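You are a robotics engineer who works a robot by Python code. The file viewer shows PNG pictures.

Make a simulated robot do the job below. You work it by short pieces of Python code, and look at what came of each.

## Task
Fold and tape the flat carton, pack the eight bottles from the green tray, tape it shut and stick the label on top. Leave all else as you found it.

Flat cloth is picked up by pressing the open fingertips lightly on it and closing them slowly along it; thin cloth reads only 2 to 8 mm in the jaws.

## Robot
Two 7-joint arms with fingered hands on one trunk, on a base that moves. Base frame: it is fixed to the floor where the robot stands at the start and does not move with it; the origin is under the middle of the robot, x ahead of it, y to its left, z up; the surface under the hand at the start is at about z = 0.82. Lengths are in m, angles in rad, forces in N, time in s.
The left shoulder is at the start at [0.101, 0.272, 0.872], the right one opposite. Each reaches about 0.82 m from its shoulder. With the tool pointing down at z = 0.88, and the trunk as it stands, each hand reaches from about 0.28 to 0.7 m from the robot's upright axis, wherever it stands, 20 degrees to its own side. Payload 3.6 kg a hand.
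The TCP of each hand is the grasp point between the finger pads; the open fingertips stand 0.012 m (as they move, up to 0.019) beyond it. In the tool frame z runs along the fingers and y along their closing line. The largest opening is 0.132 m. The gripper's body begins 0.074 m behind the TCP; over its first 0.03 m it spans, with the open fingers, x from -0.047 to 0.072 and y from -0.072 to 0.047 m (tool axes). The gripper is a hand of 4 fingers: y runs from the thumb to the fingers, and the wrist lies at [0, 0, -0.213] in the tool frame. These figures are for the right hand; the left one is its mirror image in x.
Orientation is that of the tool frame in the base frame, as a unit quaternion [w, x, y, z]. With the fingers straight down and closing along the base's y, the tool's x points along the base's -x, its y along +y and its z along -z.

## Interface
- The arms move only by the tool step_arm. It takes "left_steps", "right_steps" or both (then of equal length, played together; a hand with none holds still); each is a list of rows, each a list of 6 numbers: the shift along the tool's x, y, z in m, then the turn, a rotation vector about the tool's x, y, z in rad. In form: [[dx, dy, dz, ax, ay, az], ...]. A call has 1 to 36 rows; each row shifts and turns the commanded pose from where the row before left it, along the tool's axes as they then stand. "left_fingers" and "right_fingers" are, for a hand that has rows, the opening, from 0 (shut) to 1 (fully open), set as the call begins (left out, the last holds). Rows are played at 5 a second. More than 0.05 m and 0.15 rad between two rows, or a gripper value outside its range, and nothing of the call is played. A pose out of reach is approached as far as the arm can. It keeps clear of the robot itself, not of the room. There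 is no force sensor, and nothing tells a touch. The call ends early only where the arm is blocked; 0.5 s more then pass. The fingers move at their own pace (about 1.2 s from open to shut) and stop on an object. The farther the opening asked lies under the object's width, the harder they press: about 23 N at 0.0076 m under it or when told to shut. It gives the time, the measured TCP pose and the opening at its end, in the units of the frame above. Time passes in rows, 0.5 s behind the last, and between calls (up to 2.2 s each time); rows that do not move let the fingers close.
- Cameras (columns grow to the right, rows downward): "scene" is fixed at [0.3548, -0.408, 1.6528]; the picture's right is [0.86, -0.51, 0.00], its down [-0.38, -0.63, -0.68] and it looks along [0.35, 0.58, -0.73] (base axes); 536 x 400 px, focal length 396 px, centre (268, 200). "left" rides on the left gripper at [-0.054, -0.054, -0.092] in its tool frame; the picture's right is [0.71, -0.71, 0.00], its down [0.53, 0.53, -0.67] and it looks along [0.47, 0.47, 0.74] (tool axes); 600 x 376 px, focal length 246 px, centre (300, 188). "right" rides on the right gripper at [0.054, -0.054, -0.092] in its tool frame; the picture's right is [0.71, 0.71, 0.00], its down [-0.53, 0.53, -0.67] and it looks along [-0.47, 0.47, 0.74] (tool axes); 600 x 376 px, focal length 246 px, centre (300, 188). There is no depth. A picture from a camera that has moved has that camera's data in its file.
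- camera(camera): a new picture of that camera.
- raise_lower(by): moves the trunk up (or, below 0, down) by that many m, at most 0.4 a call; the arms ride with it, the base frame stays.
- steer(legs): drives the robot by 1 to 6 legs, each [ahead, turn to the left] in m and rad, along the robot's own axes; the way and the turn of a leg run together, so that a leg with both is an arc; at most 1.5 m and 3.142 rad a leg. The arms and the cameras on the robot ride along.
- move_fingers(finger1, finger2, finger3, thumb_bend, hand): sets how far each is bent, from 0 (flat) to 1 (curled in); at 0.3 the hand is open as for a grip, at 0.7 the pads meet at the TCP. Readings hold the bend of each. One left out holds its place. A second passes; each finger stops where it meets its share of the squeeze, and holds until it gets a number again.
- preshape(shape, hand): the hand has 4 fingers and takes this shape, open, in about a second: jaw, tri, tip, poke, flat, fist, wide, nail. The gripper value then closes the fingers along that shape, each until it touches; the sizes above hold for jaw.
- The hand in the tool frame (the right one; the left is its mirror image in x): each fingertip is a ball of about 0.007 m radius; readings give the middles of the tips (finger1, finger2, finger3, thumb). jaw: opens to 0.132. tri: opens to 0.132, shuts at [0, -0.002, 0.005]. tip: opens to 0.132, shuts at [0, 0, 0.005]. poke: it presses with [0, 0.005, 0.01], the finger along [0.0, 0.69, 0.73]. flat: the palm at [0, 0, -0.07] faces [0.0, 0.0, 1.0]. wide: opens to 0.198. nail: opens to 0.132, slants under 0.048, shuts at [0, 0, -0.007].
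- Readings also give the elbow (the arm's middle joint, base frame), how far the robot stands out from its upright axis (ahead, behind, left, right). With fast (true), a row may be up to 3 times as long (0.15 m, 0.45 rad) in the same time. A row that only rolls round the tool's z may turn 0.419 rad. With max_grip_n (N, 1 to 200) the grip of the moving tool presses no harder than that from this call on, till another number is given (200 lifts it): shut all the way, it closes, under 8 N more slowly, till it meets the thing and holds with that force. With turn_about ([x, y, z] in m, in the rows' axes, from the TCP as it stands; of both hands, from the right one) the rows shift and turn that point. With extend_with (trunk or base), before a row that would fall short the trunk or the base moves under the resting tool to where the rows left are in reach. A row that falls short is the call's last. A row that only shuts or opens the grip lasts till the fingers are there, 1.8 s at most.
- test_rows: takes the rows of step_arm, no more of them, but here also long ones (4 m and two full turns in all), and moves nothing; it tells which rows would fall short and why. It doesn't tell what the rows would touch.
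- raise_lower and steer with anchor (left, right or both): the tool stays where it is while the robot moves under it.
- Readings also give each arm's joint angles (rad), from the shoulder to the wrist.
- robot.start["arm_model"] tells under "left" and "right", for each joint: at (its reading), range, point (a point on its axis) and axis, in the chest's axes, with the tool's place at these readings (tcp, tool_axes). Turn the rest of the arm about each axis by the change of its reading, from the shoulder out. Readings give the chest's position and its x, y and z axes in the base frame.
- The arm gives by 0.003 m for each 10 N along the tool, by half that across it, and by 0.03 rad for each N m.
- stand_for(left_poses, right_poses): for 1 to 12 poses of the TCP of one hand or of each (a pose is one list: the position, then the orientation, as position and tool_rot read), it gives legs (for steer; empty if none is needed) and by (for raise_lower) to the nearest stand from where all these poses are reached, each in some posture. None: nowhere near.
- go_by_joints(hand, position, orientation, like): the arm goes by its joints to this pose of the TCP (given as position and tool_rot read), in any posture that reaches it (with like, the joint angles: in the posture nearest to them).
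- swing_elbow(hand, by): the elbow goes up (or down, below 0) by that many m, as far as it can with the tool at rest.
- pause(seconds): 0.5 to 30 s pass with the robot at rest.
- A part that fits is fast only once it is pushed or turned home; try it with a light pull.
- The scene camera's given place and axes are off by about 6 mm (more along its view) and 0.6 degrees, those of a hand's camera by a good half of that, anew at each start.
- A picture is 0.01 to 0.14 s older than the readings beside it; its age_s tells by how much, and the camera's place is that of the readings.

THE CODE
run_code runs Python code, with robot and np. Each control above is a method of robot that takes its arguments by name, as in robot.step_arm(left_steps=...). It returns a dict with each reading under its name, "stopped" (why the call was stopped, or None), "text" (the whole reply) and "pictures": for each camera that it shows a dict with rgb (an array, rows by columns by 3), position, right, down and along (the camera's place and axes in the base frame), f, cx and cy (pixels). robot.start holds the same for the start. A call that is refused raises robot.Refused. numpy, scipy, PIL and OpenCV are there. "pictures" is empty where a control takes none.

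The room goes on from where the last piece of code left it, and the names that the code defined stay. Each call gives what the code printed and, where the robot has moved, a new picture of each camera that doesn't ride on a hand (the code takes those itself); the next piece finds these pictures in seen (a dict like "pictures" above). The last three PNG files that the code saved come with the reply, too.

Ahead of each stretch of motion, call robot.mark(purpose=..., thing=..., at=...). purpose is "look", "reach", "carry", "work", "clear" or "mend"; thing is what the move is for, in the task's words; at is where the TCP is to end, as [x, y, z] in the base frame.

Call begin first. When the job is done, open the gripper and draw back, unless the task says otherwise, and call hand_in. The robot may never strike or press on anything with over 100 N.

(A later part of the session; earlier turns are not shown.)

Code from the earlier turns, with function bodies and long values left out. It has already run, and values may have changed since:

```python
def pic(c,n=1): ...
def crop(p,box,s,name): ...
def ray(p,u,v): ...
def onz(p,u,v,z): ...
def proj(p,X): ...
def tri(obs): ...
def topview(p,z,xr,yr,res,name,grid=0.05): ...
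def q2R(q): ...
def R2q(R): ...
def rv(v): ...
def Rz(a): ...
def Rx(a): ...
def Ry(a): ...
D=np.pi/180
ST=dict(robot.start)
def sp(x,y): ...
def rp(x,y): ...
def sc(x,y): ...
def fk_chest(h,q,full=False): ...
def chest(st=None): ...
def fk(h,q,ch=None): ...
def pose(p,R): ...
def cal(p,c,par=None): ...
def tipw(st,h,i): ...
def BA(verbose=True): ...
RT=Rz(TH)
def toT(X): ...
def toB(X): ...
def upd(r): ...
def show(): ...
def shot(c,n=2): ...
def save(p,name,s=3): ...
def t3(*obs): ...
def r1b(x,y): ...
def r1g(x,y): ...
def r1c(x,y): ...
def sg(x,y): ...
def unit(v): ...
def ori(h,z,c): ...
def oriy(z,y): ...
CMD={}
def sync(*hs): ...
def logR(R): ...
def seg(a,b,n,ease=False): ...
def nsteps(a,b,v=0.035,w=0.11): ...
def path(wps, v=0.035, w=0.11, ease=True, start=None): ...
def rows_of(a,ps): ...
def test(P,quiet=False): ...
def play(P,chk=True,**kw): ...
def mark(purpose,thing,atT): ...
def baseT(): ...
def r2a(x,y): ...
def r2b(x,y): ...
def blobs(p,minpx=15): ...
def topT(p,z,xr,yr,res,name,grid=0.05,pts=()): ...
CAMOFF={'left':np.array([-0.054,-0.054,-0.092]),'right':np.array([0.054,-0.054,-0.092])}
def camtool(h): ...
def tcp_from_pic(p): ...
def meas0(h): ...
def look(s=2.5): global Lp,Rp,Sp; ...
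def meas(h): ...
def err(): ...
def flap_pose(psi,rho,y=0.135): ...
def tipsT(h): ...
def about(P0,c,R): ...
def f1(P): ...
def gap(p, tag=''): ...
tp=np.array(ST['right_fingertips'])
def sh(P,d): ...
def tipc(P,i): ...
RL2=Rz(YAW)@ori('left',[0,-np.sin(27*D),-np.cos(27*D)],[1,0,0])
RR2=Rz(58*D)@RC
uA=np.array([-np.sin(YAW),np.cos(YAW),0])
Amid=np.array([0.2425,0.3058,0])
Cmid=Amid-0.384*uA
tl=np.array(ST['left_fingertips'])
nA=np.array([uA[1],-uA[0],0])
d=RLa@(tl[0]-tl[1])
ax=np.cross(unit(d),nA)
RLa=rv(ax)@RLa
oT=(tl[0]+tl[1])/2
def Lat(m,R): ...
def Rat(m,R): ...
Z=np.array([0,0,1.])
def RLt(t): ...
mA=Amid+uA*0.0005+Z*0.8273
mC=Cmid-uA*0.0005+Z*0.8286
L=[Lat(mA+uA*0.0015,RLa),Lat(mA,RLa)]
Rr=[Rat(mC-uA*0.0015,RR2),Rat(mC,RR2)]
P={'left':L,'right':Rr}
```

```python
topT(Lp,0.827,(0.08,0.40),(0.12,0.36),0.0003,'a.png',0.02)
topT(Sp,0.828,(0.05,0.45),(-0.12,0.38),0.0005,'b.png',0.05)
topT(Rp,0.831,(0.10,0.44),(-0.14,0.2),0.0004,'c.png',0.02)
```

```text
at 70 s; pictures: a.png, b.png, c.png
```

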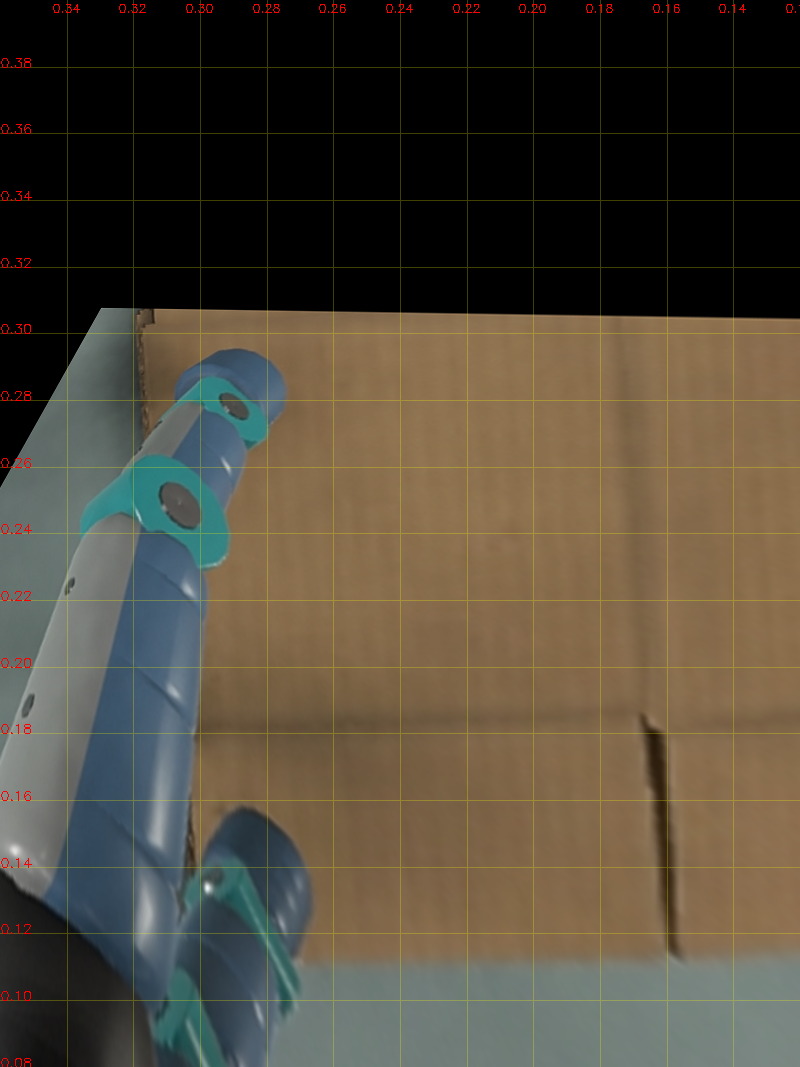

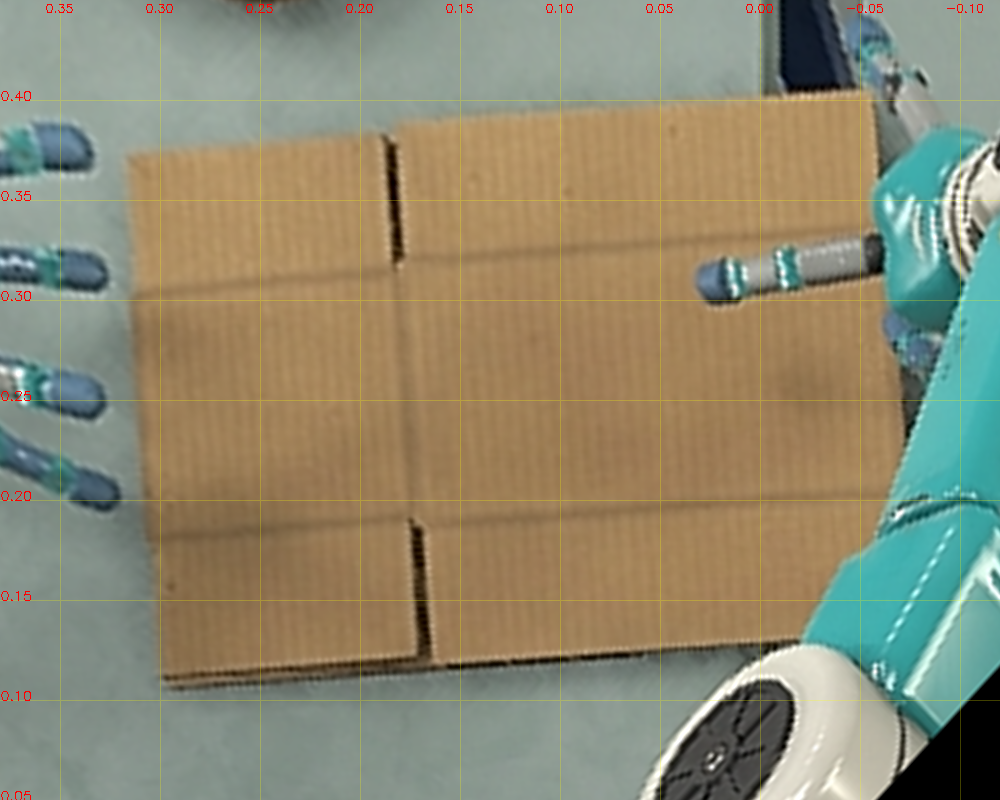

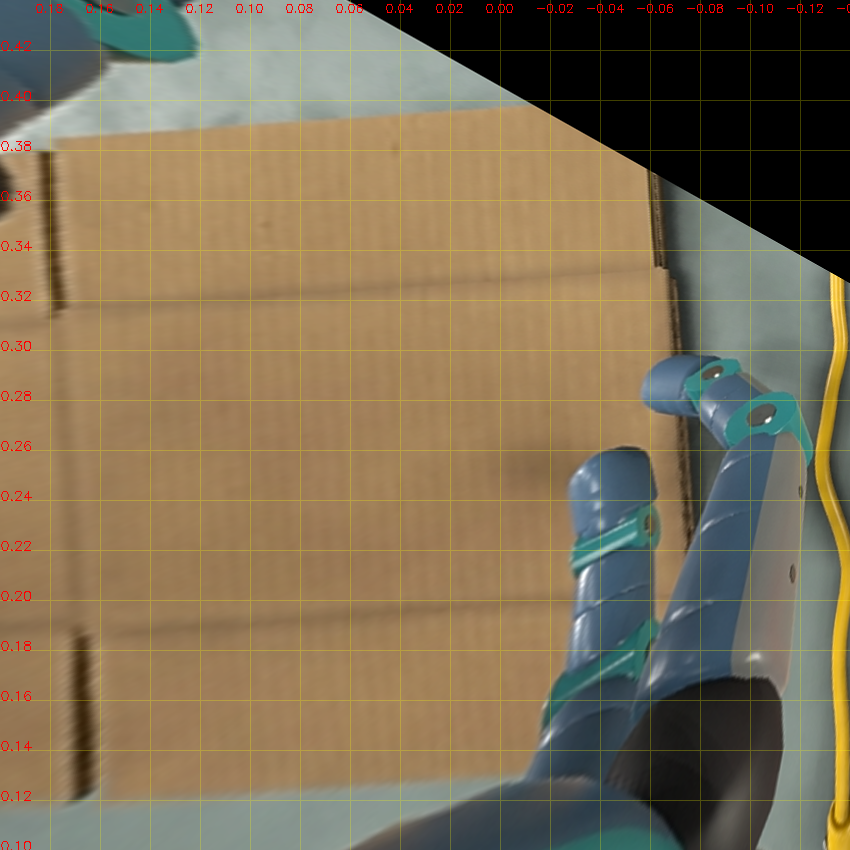

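```python
def toolray(p,u,v):
    o,d=ray(p,u,v); h=p['cam']; a,R=meas(h); return R.T@(toT(o)-a),R.T@(RT.T@d)
def onplane(p,u,v,ax,val):
    o,d=toolray(p,u,v); return o+d*(val-o[ax])/d[ax]
s=2.5
for off in (0.007,0.009,0.011):
    print('off',off)
    print(' R thumb',[np.round(onplane(Rp,u/s,v/s,0,off),4) for u,v in [(265,125),(303,315)]],np.round(onplane(Rp,195/s,50/s,0,0),4),ST['right_fingertips'][3])
    print(' R f1',[np.round(onplane(Rp,u/s,v/s,1,-off),4) for u,v in [(877,322),(981,372)]],np.round(onplane(Rp,830/s,352/s,1,0),4),ST['right_fingertips'][0])
    print(' L thumb',[np.round(onplane(Lp,u/s,v/s,0,-off),4) for u,v in [(1117,182),(1122,350)]],np.round(onplane(Lp,1138/s,150/s,0,0),4),ST['left_fingertips'][3])
    print(' L f1',[np.round(onplane(Lp,u/s,v/s,1,-off),4) for u,v in [(376,182),(356,349)]],np.round(onplane(Lp,356/s,150/s,1,0),4),ST['left_fingertips'][0])
crop(Sp,(190,160,290,250),10,'a.png'); crop(Lp,(370,0,560,130),7,'b.png'); crop(Rp,(280,90,460,310),5,'c.png')
```

```text
off 0.007
 R thumb [array([ 0.007 , -0.0768, -0.0199]), array([ 0.007 , -0.0619, -0.0414])] [ 0.     -0.0903 -0.005 ] [-0.0007, -0.09, -0.0043]
 R f1 [array([ 0.0357, -0.007 , -0.0085]), array([ 0.0455, -0.007 , -0.033 ])] [0.0225 0.     0.0067] [0.0225, 0.0006, 0.0049]
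 L thumb [array([-0.007 , -0.0671, -0.0122]), array([-0.007 , -0.0561, -0.0375])] [ 0.     -0.0737  0.0026] [0.0004, -0.0735, 0.0047]
 L f1 [array([-0.0685, -0.007 , -0.016 ]), array([-0.059 , -0.007 , -0.0409])] [-0.0749  0.     -0.0012] [-0.073, 0.0009, 0.0049]
off 0.009
 R thumb [array([ 0.009 , -0.0757, -0.0229]), array([ 0.009 , -0.0615, -0.0435])] [ 0.     -0.0903 -0.005 ] [-0.0007, -0.09, -0.0043]
 R f1 [array([ 0.0365, -0.009 , -0.0122]), array([ 0.0459, -0.009 , -0.0356])] [0.0225 0.     0.0067] [0.0225, 0.0006, 0.0049]
 L thumb [array([-0.009 , -0.0664, -0.0154]), array([-0.009 , -0.0559, -0.0397])] [ 0.     -0.0737  0.0026] [0.0004, -0.0735, 0.0047]
 L f1 [array([-0.0679, -0.009 , -0.0192]), array([-0.0588, -0.009 , -0.0431])] [-0.0749  0.     -0.0012] [-0.073, 0.0009, 0.0049]
off 0.011
 R thumb [array([ 0.011 , -0.0747, -0.026 ]), array([ 0.011 , -0.0611, -0.0457])] [ 0.     -0.0903 -0.005 ] [-0.0007, -0.09, -0.0043]
 R f1 [array([ 0.0373, -0.011 , -0.0159]), array([ 0.0463, -0.011 , -0.0382])] [0.0225 0.     0.0067] [0.0225, 0.0006, 0.0049]
 L thumb [array([-0.011 , -0.0658, -0.0187]), array([-0.011 , -0.0558, -0.0419])] [ 0.     -0.0737  0.0026] [0.0004, -0.0735, 0.0047]
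 L f1 [array([-0.0673, -0.011 , -0.0225]), array([-0.0586, -0.011 , -0.0452])] [-0.0749  0.     -0.0012] [-0.073, 0.0009, 0.0049]
at 70 s; pictures: a.png, b.png, c.png
```

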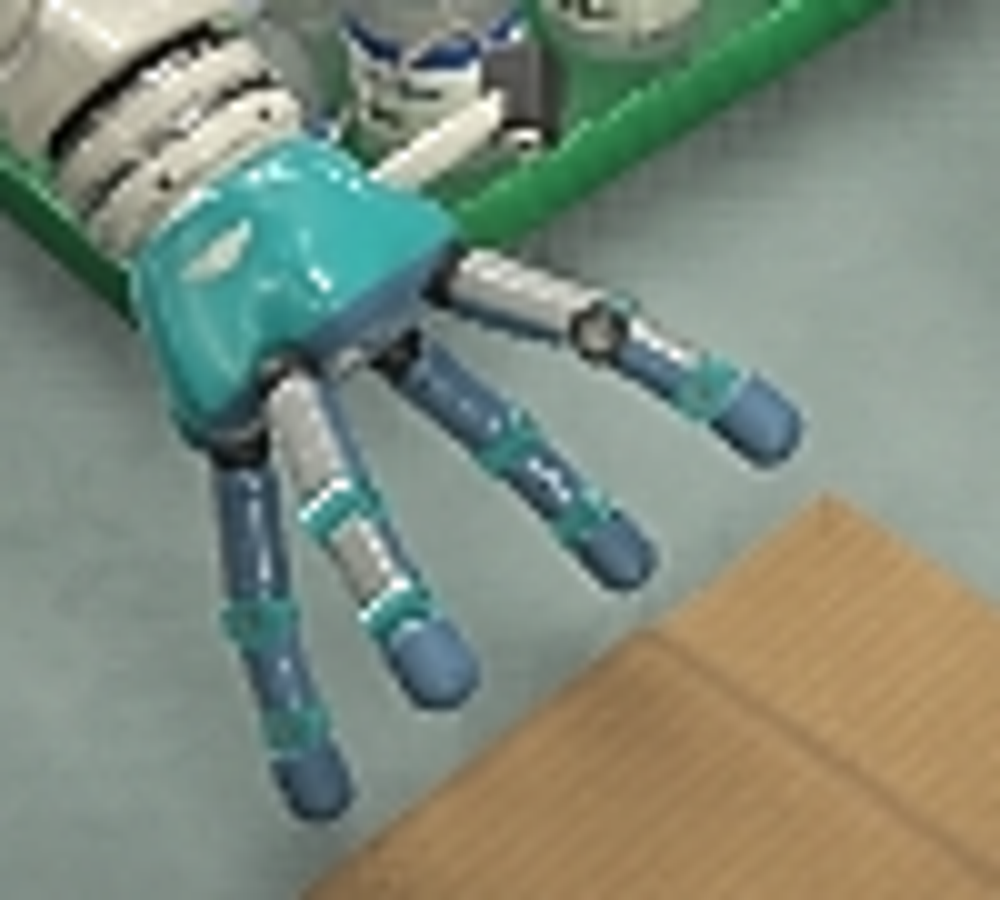

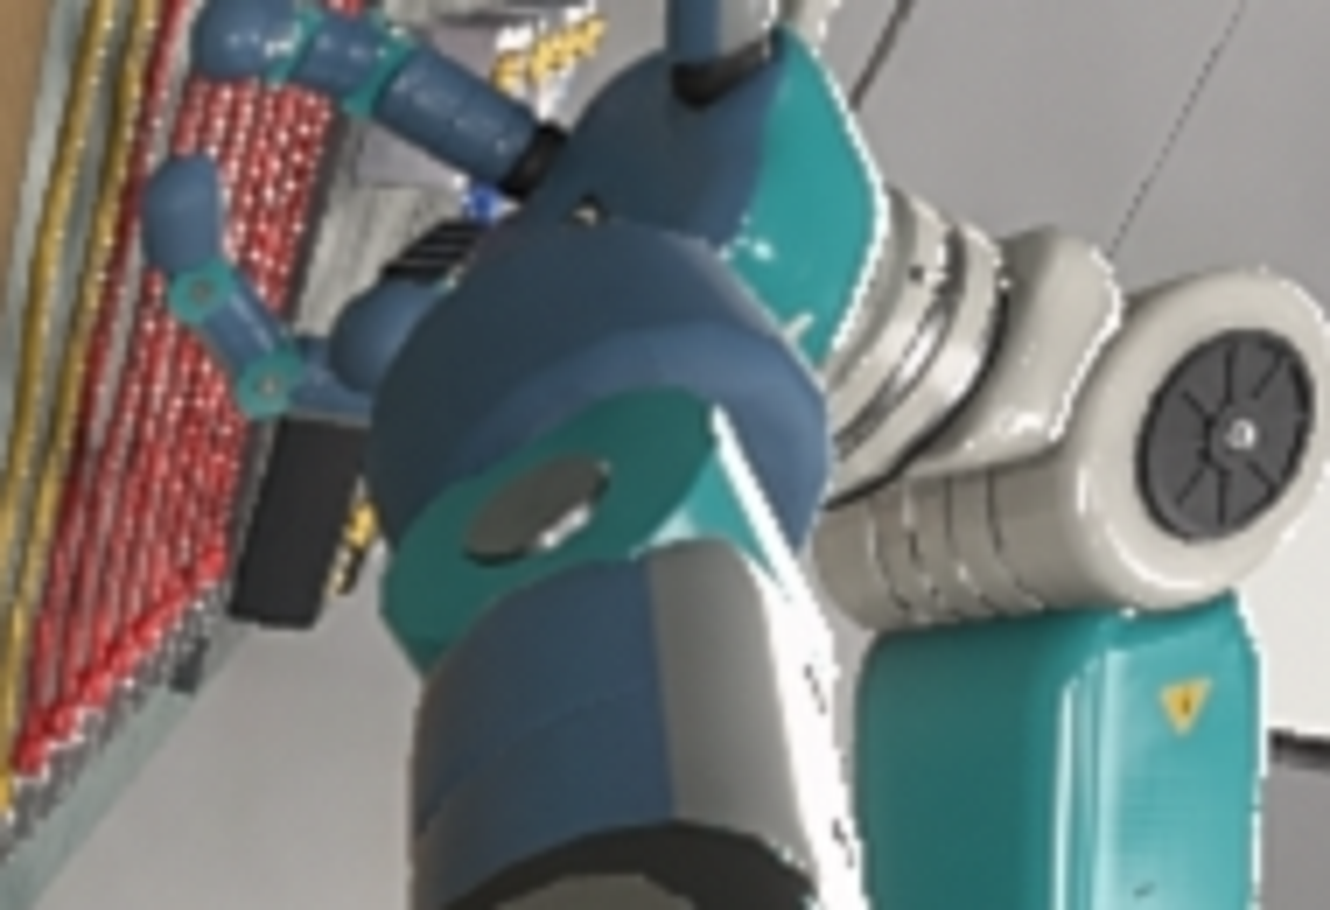

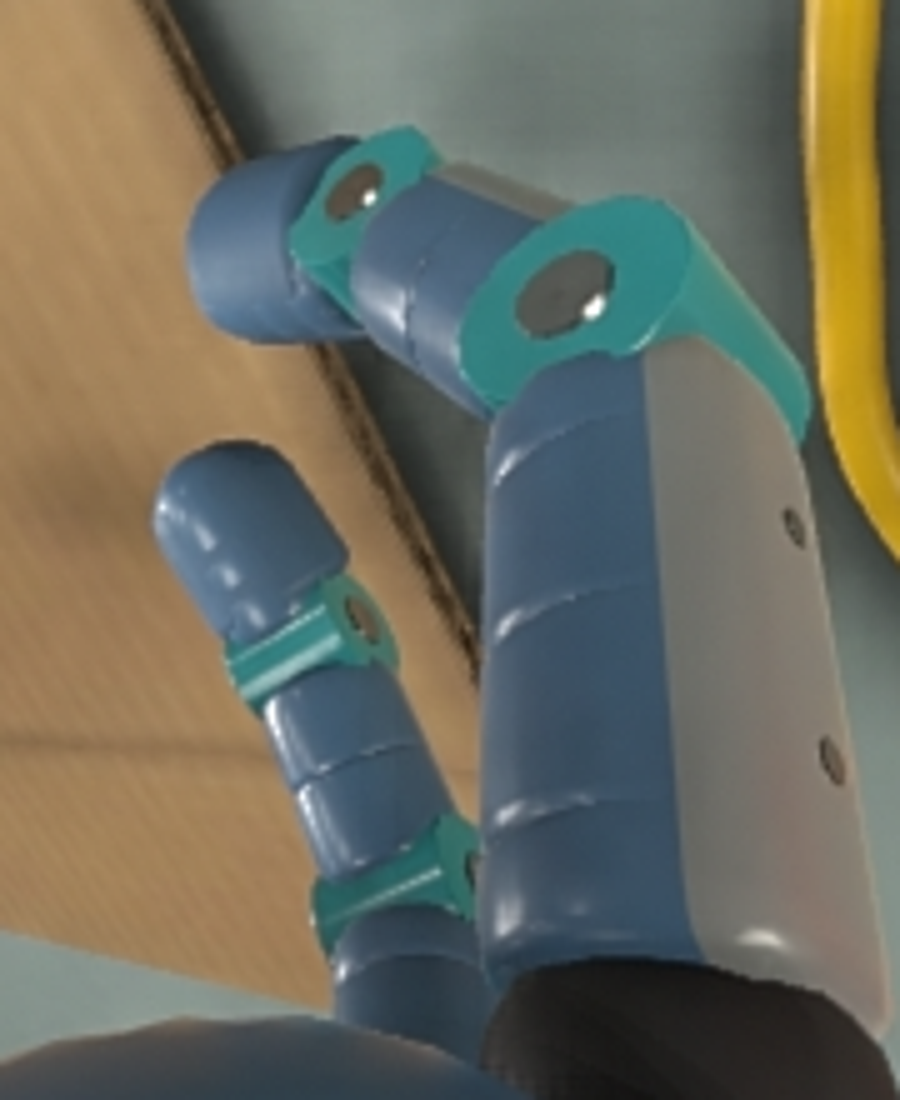

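```python
def pairpose(t1,t2,P1,e,tilt):
    # tool-frame tips t1,t2; t1 goes to P1, line t1->t2 along e; tool z leans by tilt toward n (right of e)
    e=unit(e); a=unit(np.asarray(t2)-t1); zt=unit(Z-a*a[2]); 
    n=unit(np.cross(e,Z)); up=np.cross(n,e)
    zw=np.sin(tilt*D)*n-np.cos(tilt*D)*up
    R=np.stack([e,zw,np.cross(e,zw)],1)@np.stack([a,zt,np.cross(a,zt)],1).T
    return (np.asarray(P1,float)-R@t1,R)
Amid=np.array([0.2425,0.3125,0])
t1=np.array([0.099,0,-0.006]); t2=np.array([0,0.079,0.002])
P1=np.array([0.214,-0.0885,0.8275]); dx=0.214-0.116; dd=np.linalg.norm(t1-t2); e=np.array([-dx,np.sqrt(dd**2-dx**2),0]); print(e,dd)
Pr=pairpose(t1,t2,P1,e,65); print(Pr[0],Pr[1][:,2],Pr[0]+Pr[1]@t2,'wrist',Pr[0]-0.213*Pr[1][:,2],'cam',Pr[0]+Pr[1]@CAMOFF['right'])
RL60=RLt(60)
P=path({'left':[Lat(Amid+uA*0.014+Z*0.85,RL60),Lat(Amid+uA*0.011+Z*0.8262,RL60)],'right':[sh(Pr,[0,0,0.03]),sh(Pr,[0,0,0.018])]},v=[0.03,0.008],ease=False)
test(P)
print(np.linalg.norm(logR(Pr[1]@CMD['right'][1].T))/D)
```

```text
[-0.098   0.0806  0.    ] 0.12690941651429968
[ 0.1713 -0.0183  0.883 ] [ 0.526   0.7385 -0.4218] [ 0.116  -0.0079  0.8275] wrist [ 0.0592 -0.1756  0.9728] cam [ 0.1864 -0.1282  0.9275]
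8 rows; every row is in reach
left fingertips at the last pose, as now bent (base frame): [[0.674, 0.206, 0.826], [0.574, 0.181, 0.826], [0.587, 0.13, 0.915], [0.687, 0.156, 0.916]]
right fingertips at the last pose, as now bent (base frame): [[0.64, -0.163, 0.885], [0.612, -0.151, 0.884], [0.572, -0.108, 0.952], [0.688, -0.154, 0.964]]
29.26841177605142
at 70 s; pictures: scene
```

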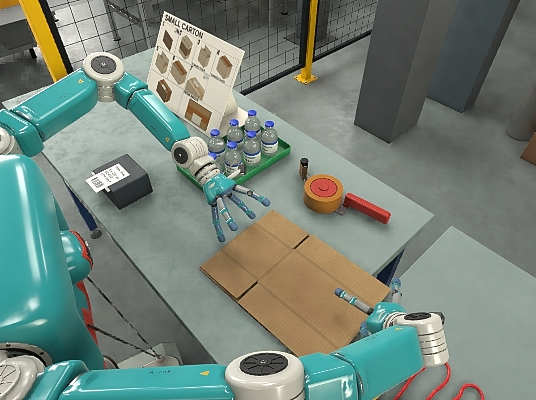

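```python
mark('mend','flat carton',Pr[0]+Z*0.018)
play(P)
upd(robot.move_fingers(hand='right',finger1=0.1,finger2=0.25,finger3=0.3,thumb_bend=0.3))
err(); print(ST['right_fingertips'])
print(np.round(tipsT('left')[:2],4)); print(np.round(tipsT('right')[:2],4))
look()
```

```text
left pos [0.2419 0.3018 0.8756] err mm [-0.1 -0.3  2.4] rot err [0.005 0.001 0.001] w 0.1316 bend [0.3, 0.3, 0.3, 0.3] q [ 1.41  0.96 -1.62  1.84 -1.16  0.14  0.23] elb z 1.1025
right pos [ 0.1721 -0.0183  0.901 ] err mm [ 0.8 -0.  -0. ] rot err [-0.003 -0.003  0.   ] w 0.0866 bend [0.31, 0.34, 0.3, 0.3] q [ 1.38  1.43 -1.79  1.67  0.14  0.66 -1.26] elb z 1.1428
[[0.072, -0.001, 0.0035], [-0.0001, 0.0672, 0.0059], [-0.0724, 0.0003, 0.0057], [0.0002, -0.0729, 0.0046]]
[[0.2918 0.3264 0.8282]
 [0.1897 0.3196 0.8282]]
[[ 0.2082 -0.0638  0.8582]
 [ 0.1274 -0.0064  0.8519]]
at 73 s; pictures: scene, a.png, b.png, c.png
```

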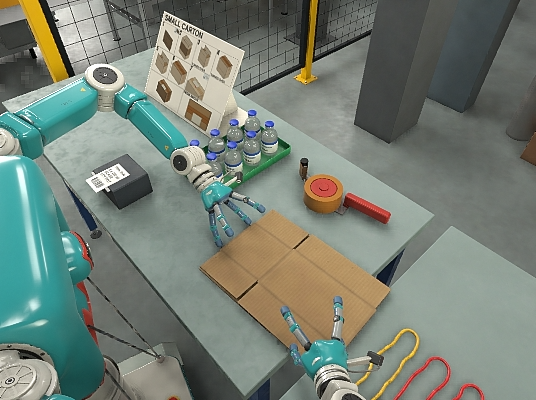

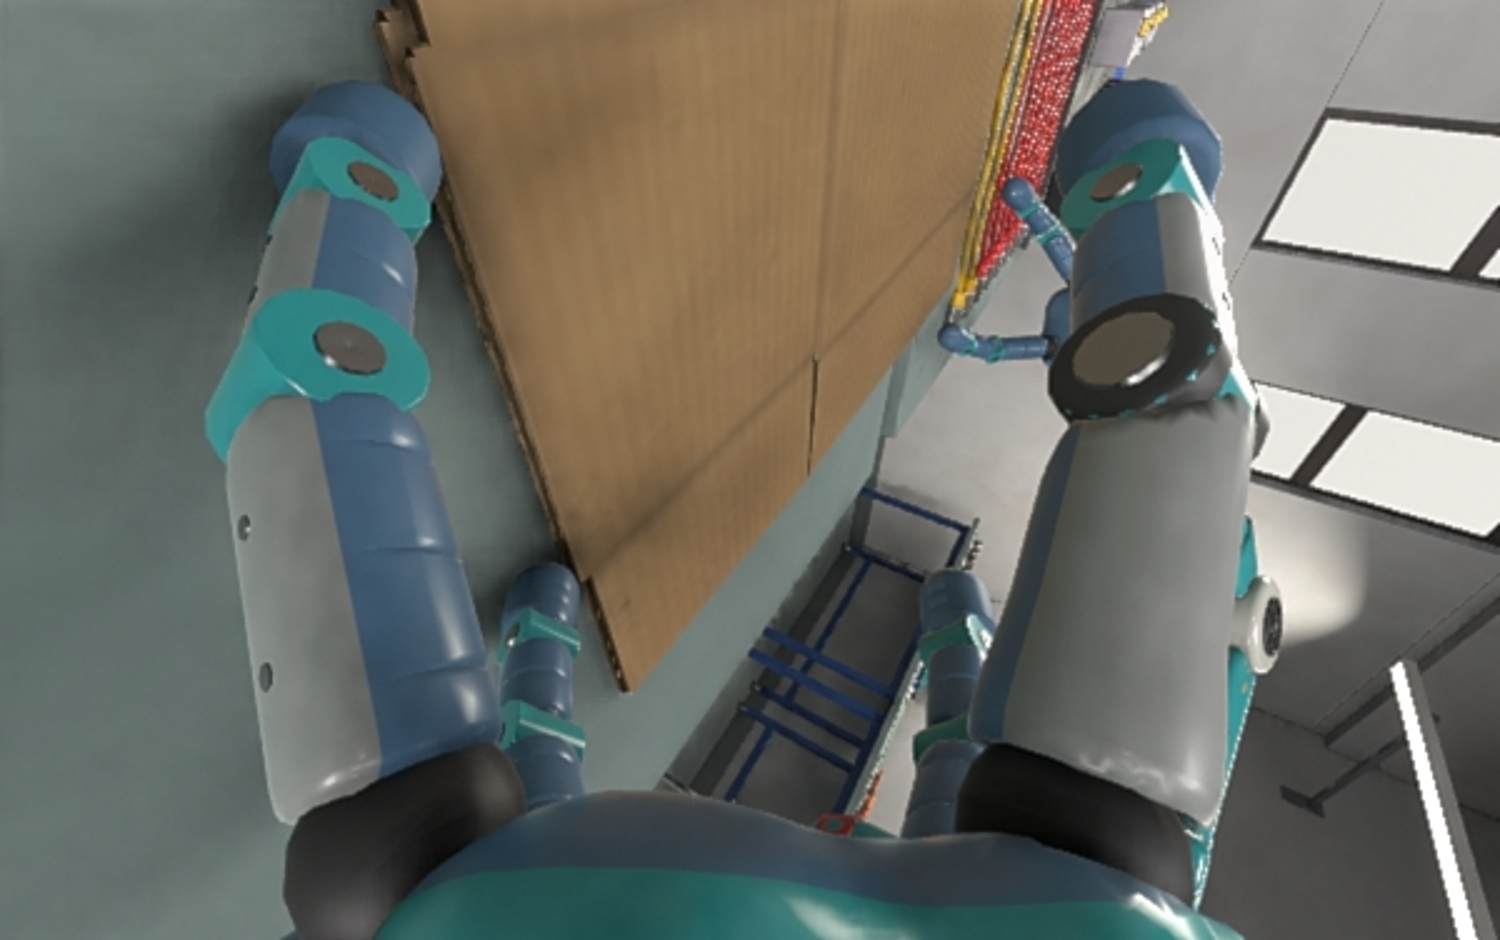

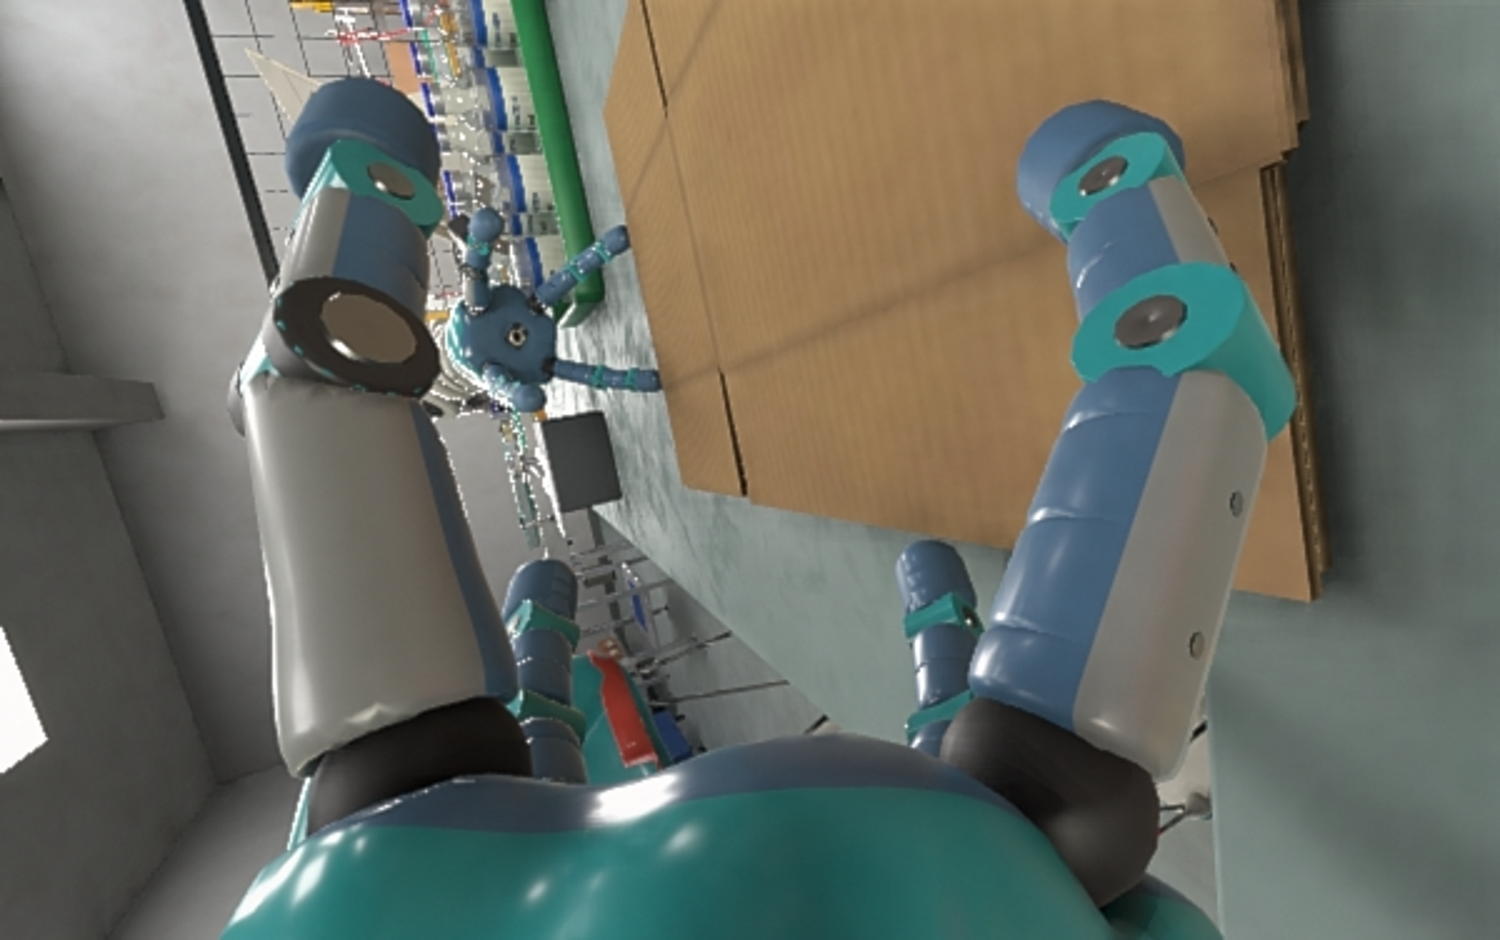

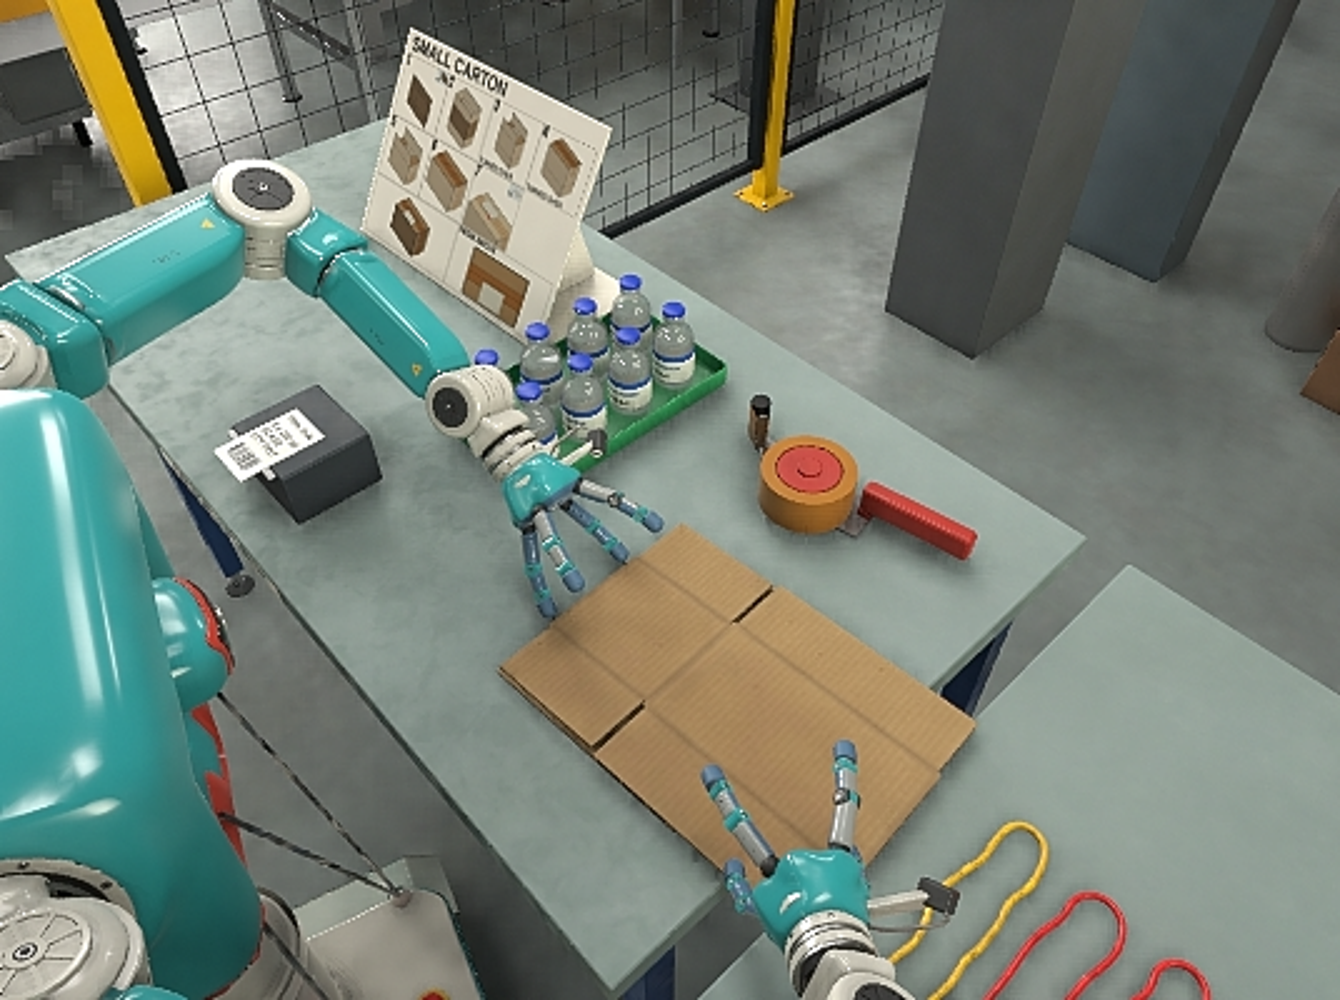

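```python
r=robot.camera(camera='right'); print([k for k in r]); upd(r)
print(ST['right_bend'],ST['right_fingertips'],ST['time_s'])
look()
```

```text
['stopped', 'text', 'taken', 'pictures']
[0.31, 0.34, 0.3, 0.3] [[0.072, -0.001, 0.0035], [-0.0001, 0.0672, 0.0059], [-0.0724, 0.0003, 0.0057], [0.0002, -0.0729, 0.0046]] 73.5
at 73 s; pictures: a.png, b.png, c.png
```

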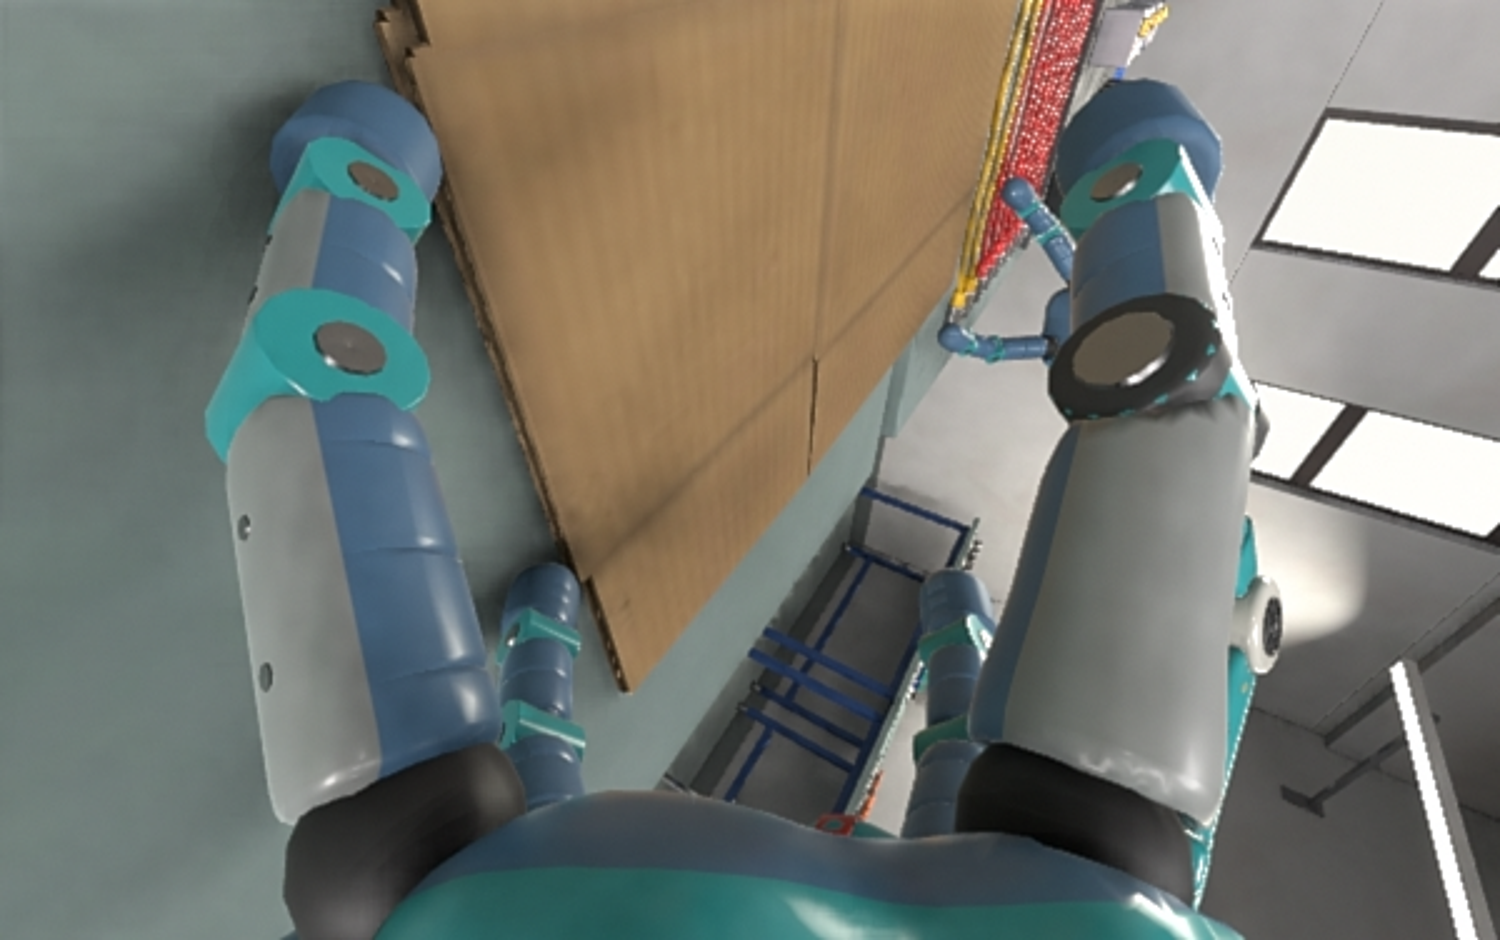

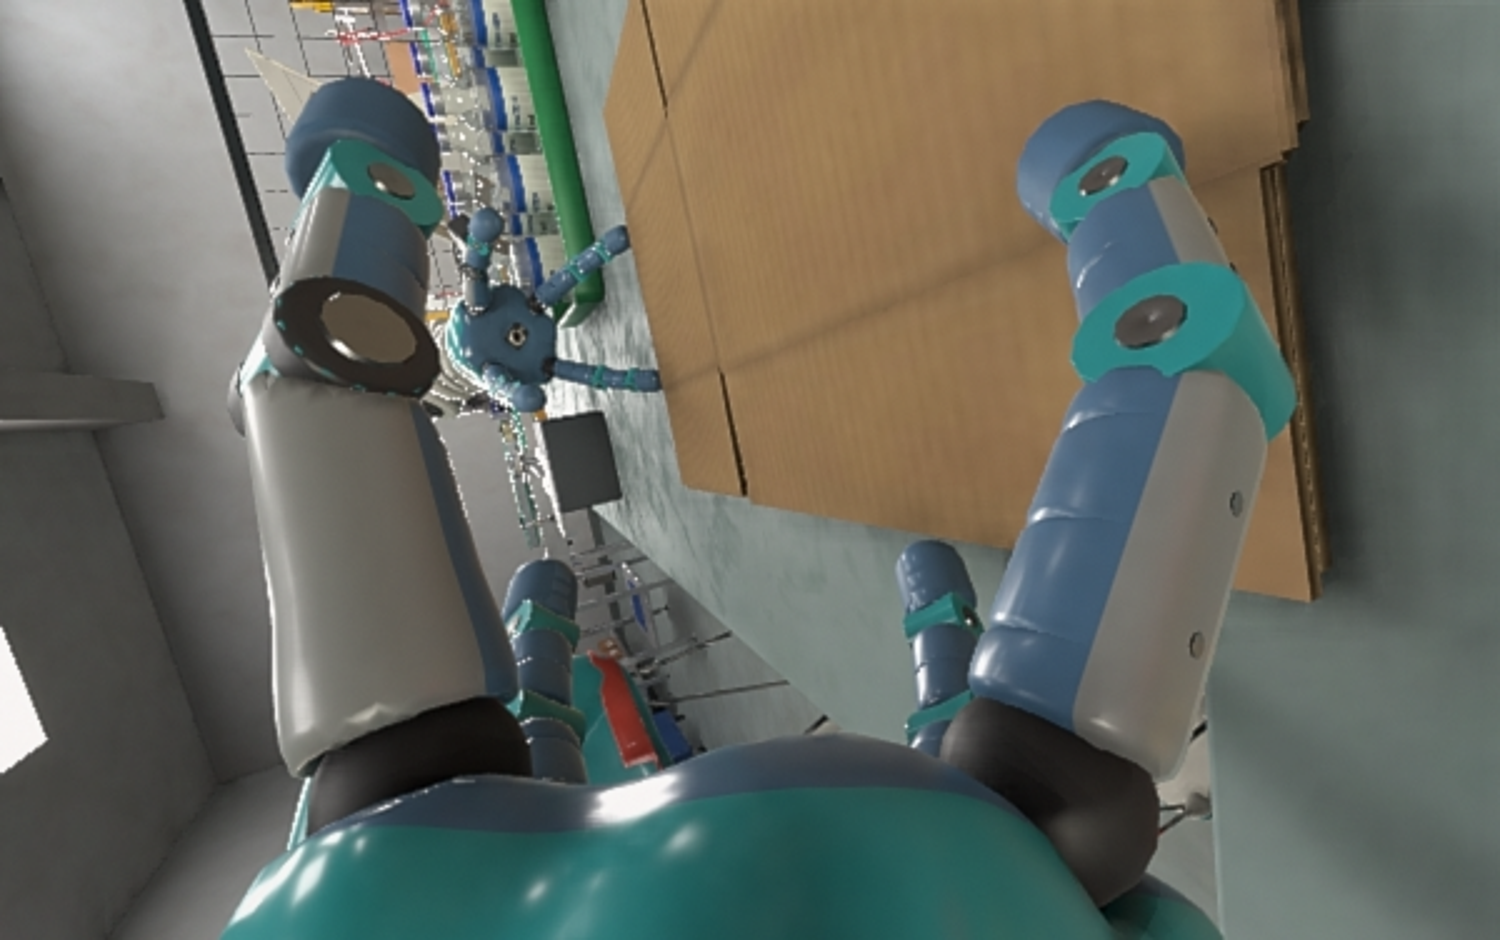

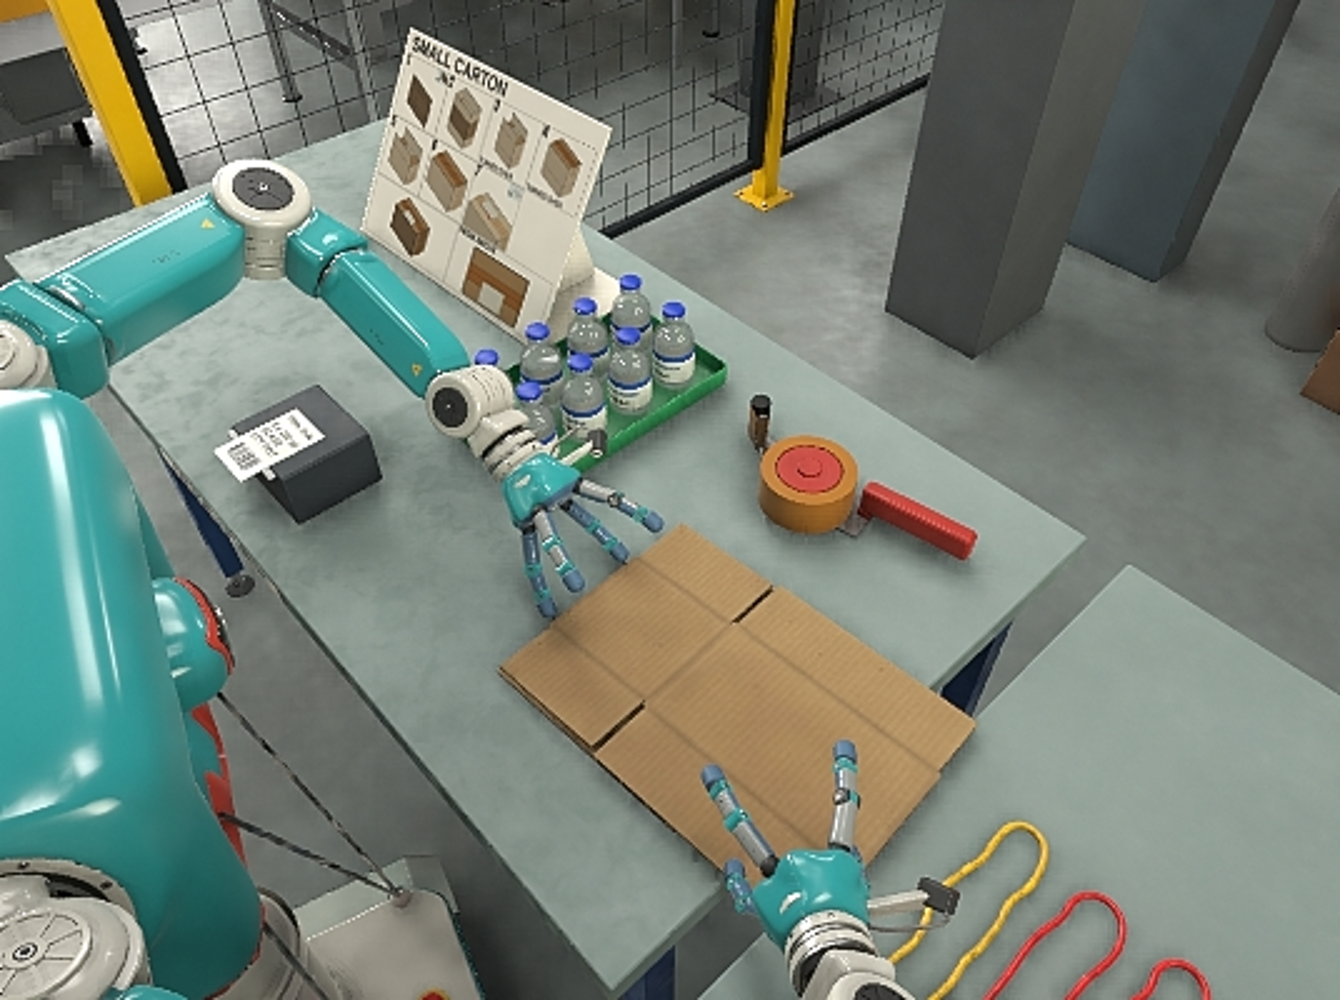

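```python
play(path({'right':[sh(Pr,[0,0,0.012])]},v=0.002,ease=False))
err(); print(ST['right_fingertips'])
print(np.round(tipsT('right')[:2],4))
look()
```

```text
left pos [0.2413 0.3012 0.8763] err mm [-0.6 -0.8  3. ] rot err [0.004 0.002 0.004] w 0.1319 bend [0.29, 0.3, 0.3, 0.3] q [ 1.4   0.95 -1.62  1.83 -1.16  0.13  0.22] elb z 1.1029
right pos [ 0.1716 -0.0176  0.8948] err mm [ 0.3  0.7 -0.2] rot err [-0.002 -0.004  0.002] w 0.1032 bend [0.09, 0.25, 0.3, 0.2] q [ 1.36  1.41 -1.8   1.65  0.17  0.66 -1.3 ] elb z 1.1472
[[0.093, 0.0001, -0.0071], [-0.0002, 0.079, 0.0026], [-0.0724, 0.0003, 0.0057], [0.0002, -0.0729, 0.0046]]
[[ 0.2112 -0.0847  0.8435]
 [ 0.1167 -0.0068  0.8389]]
at 75 s; pictures: scene, a.png, b.png, c.png
```

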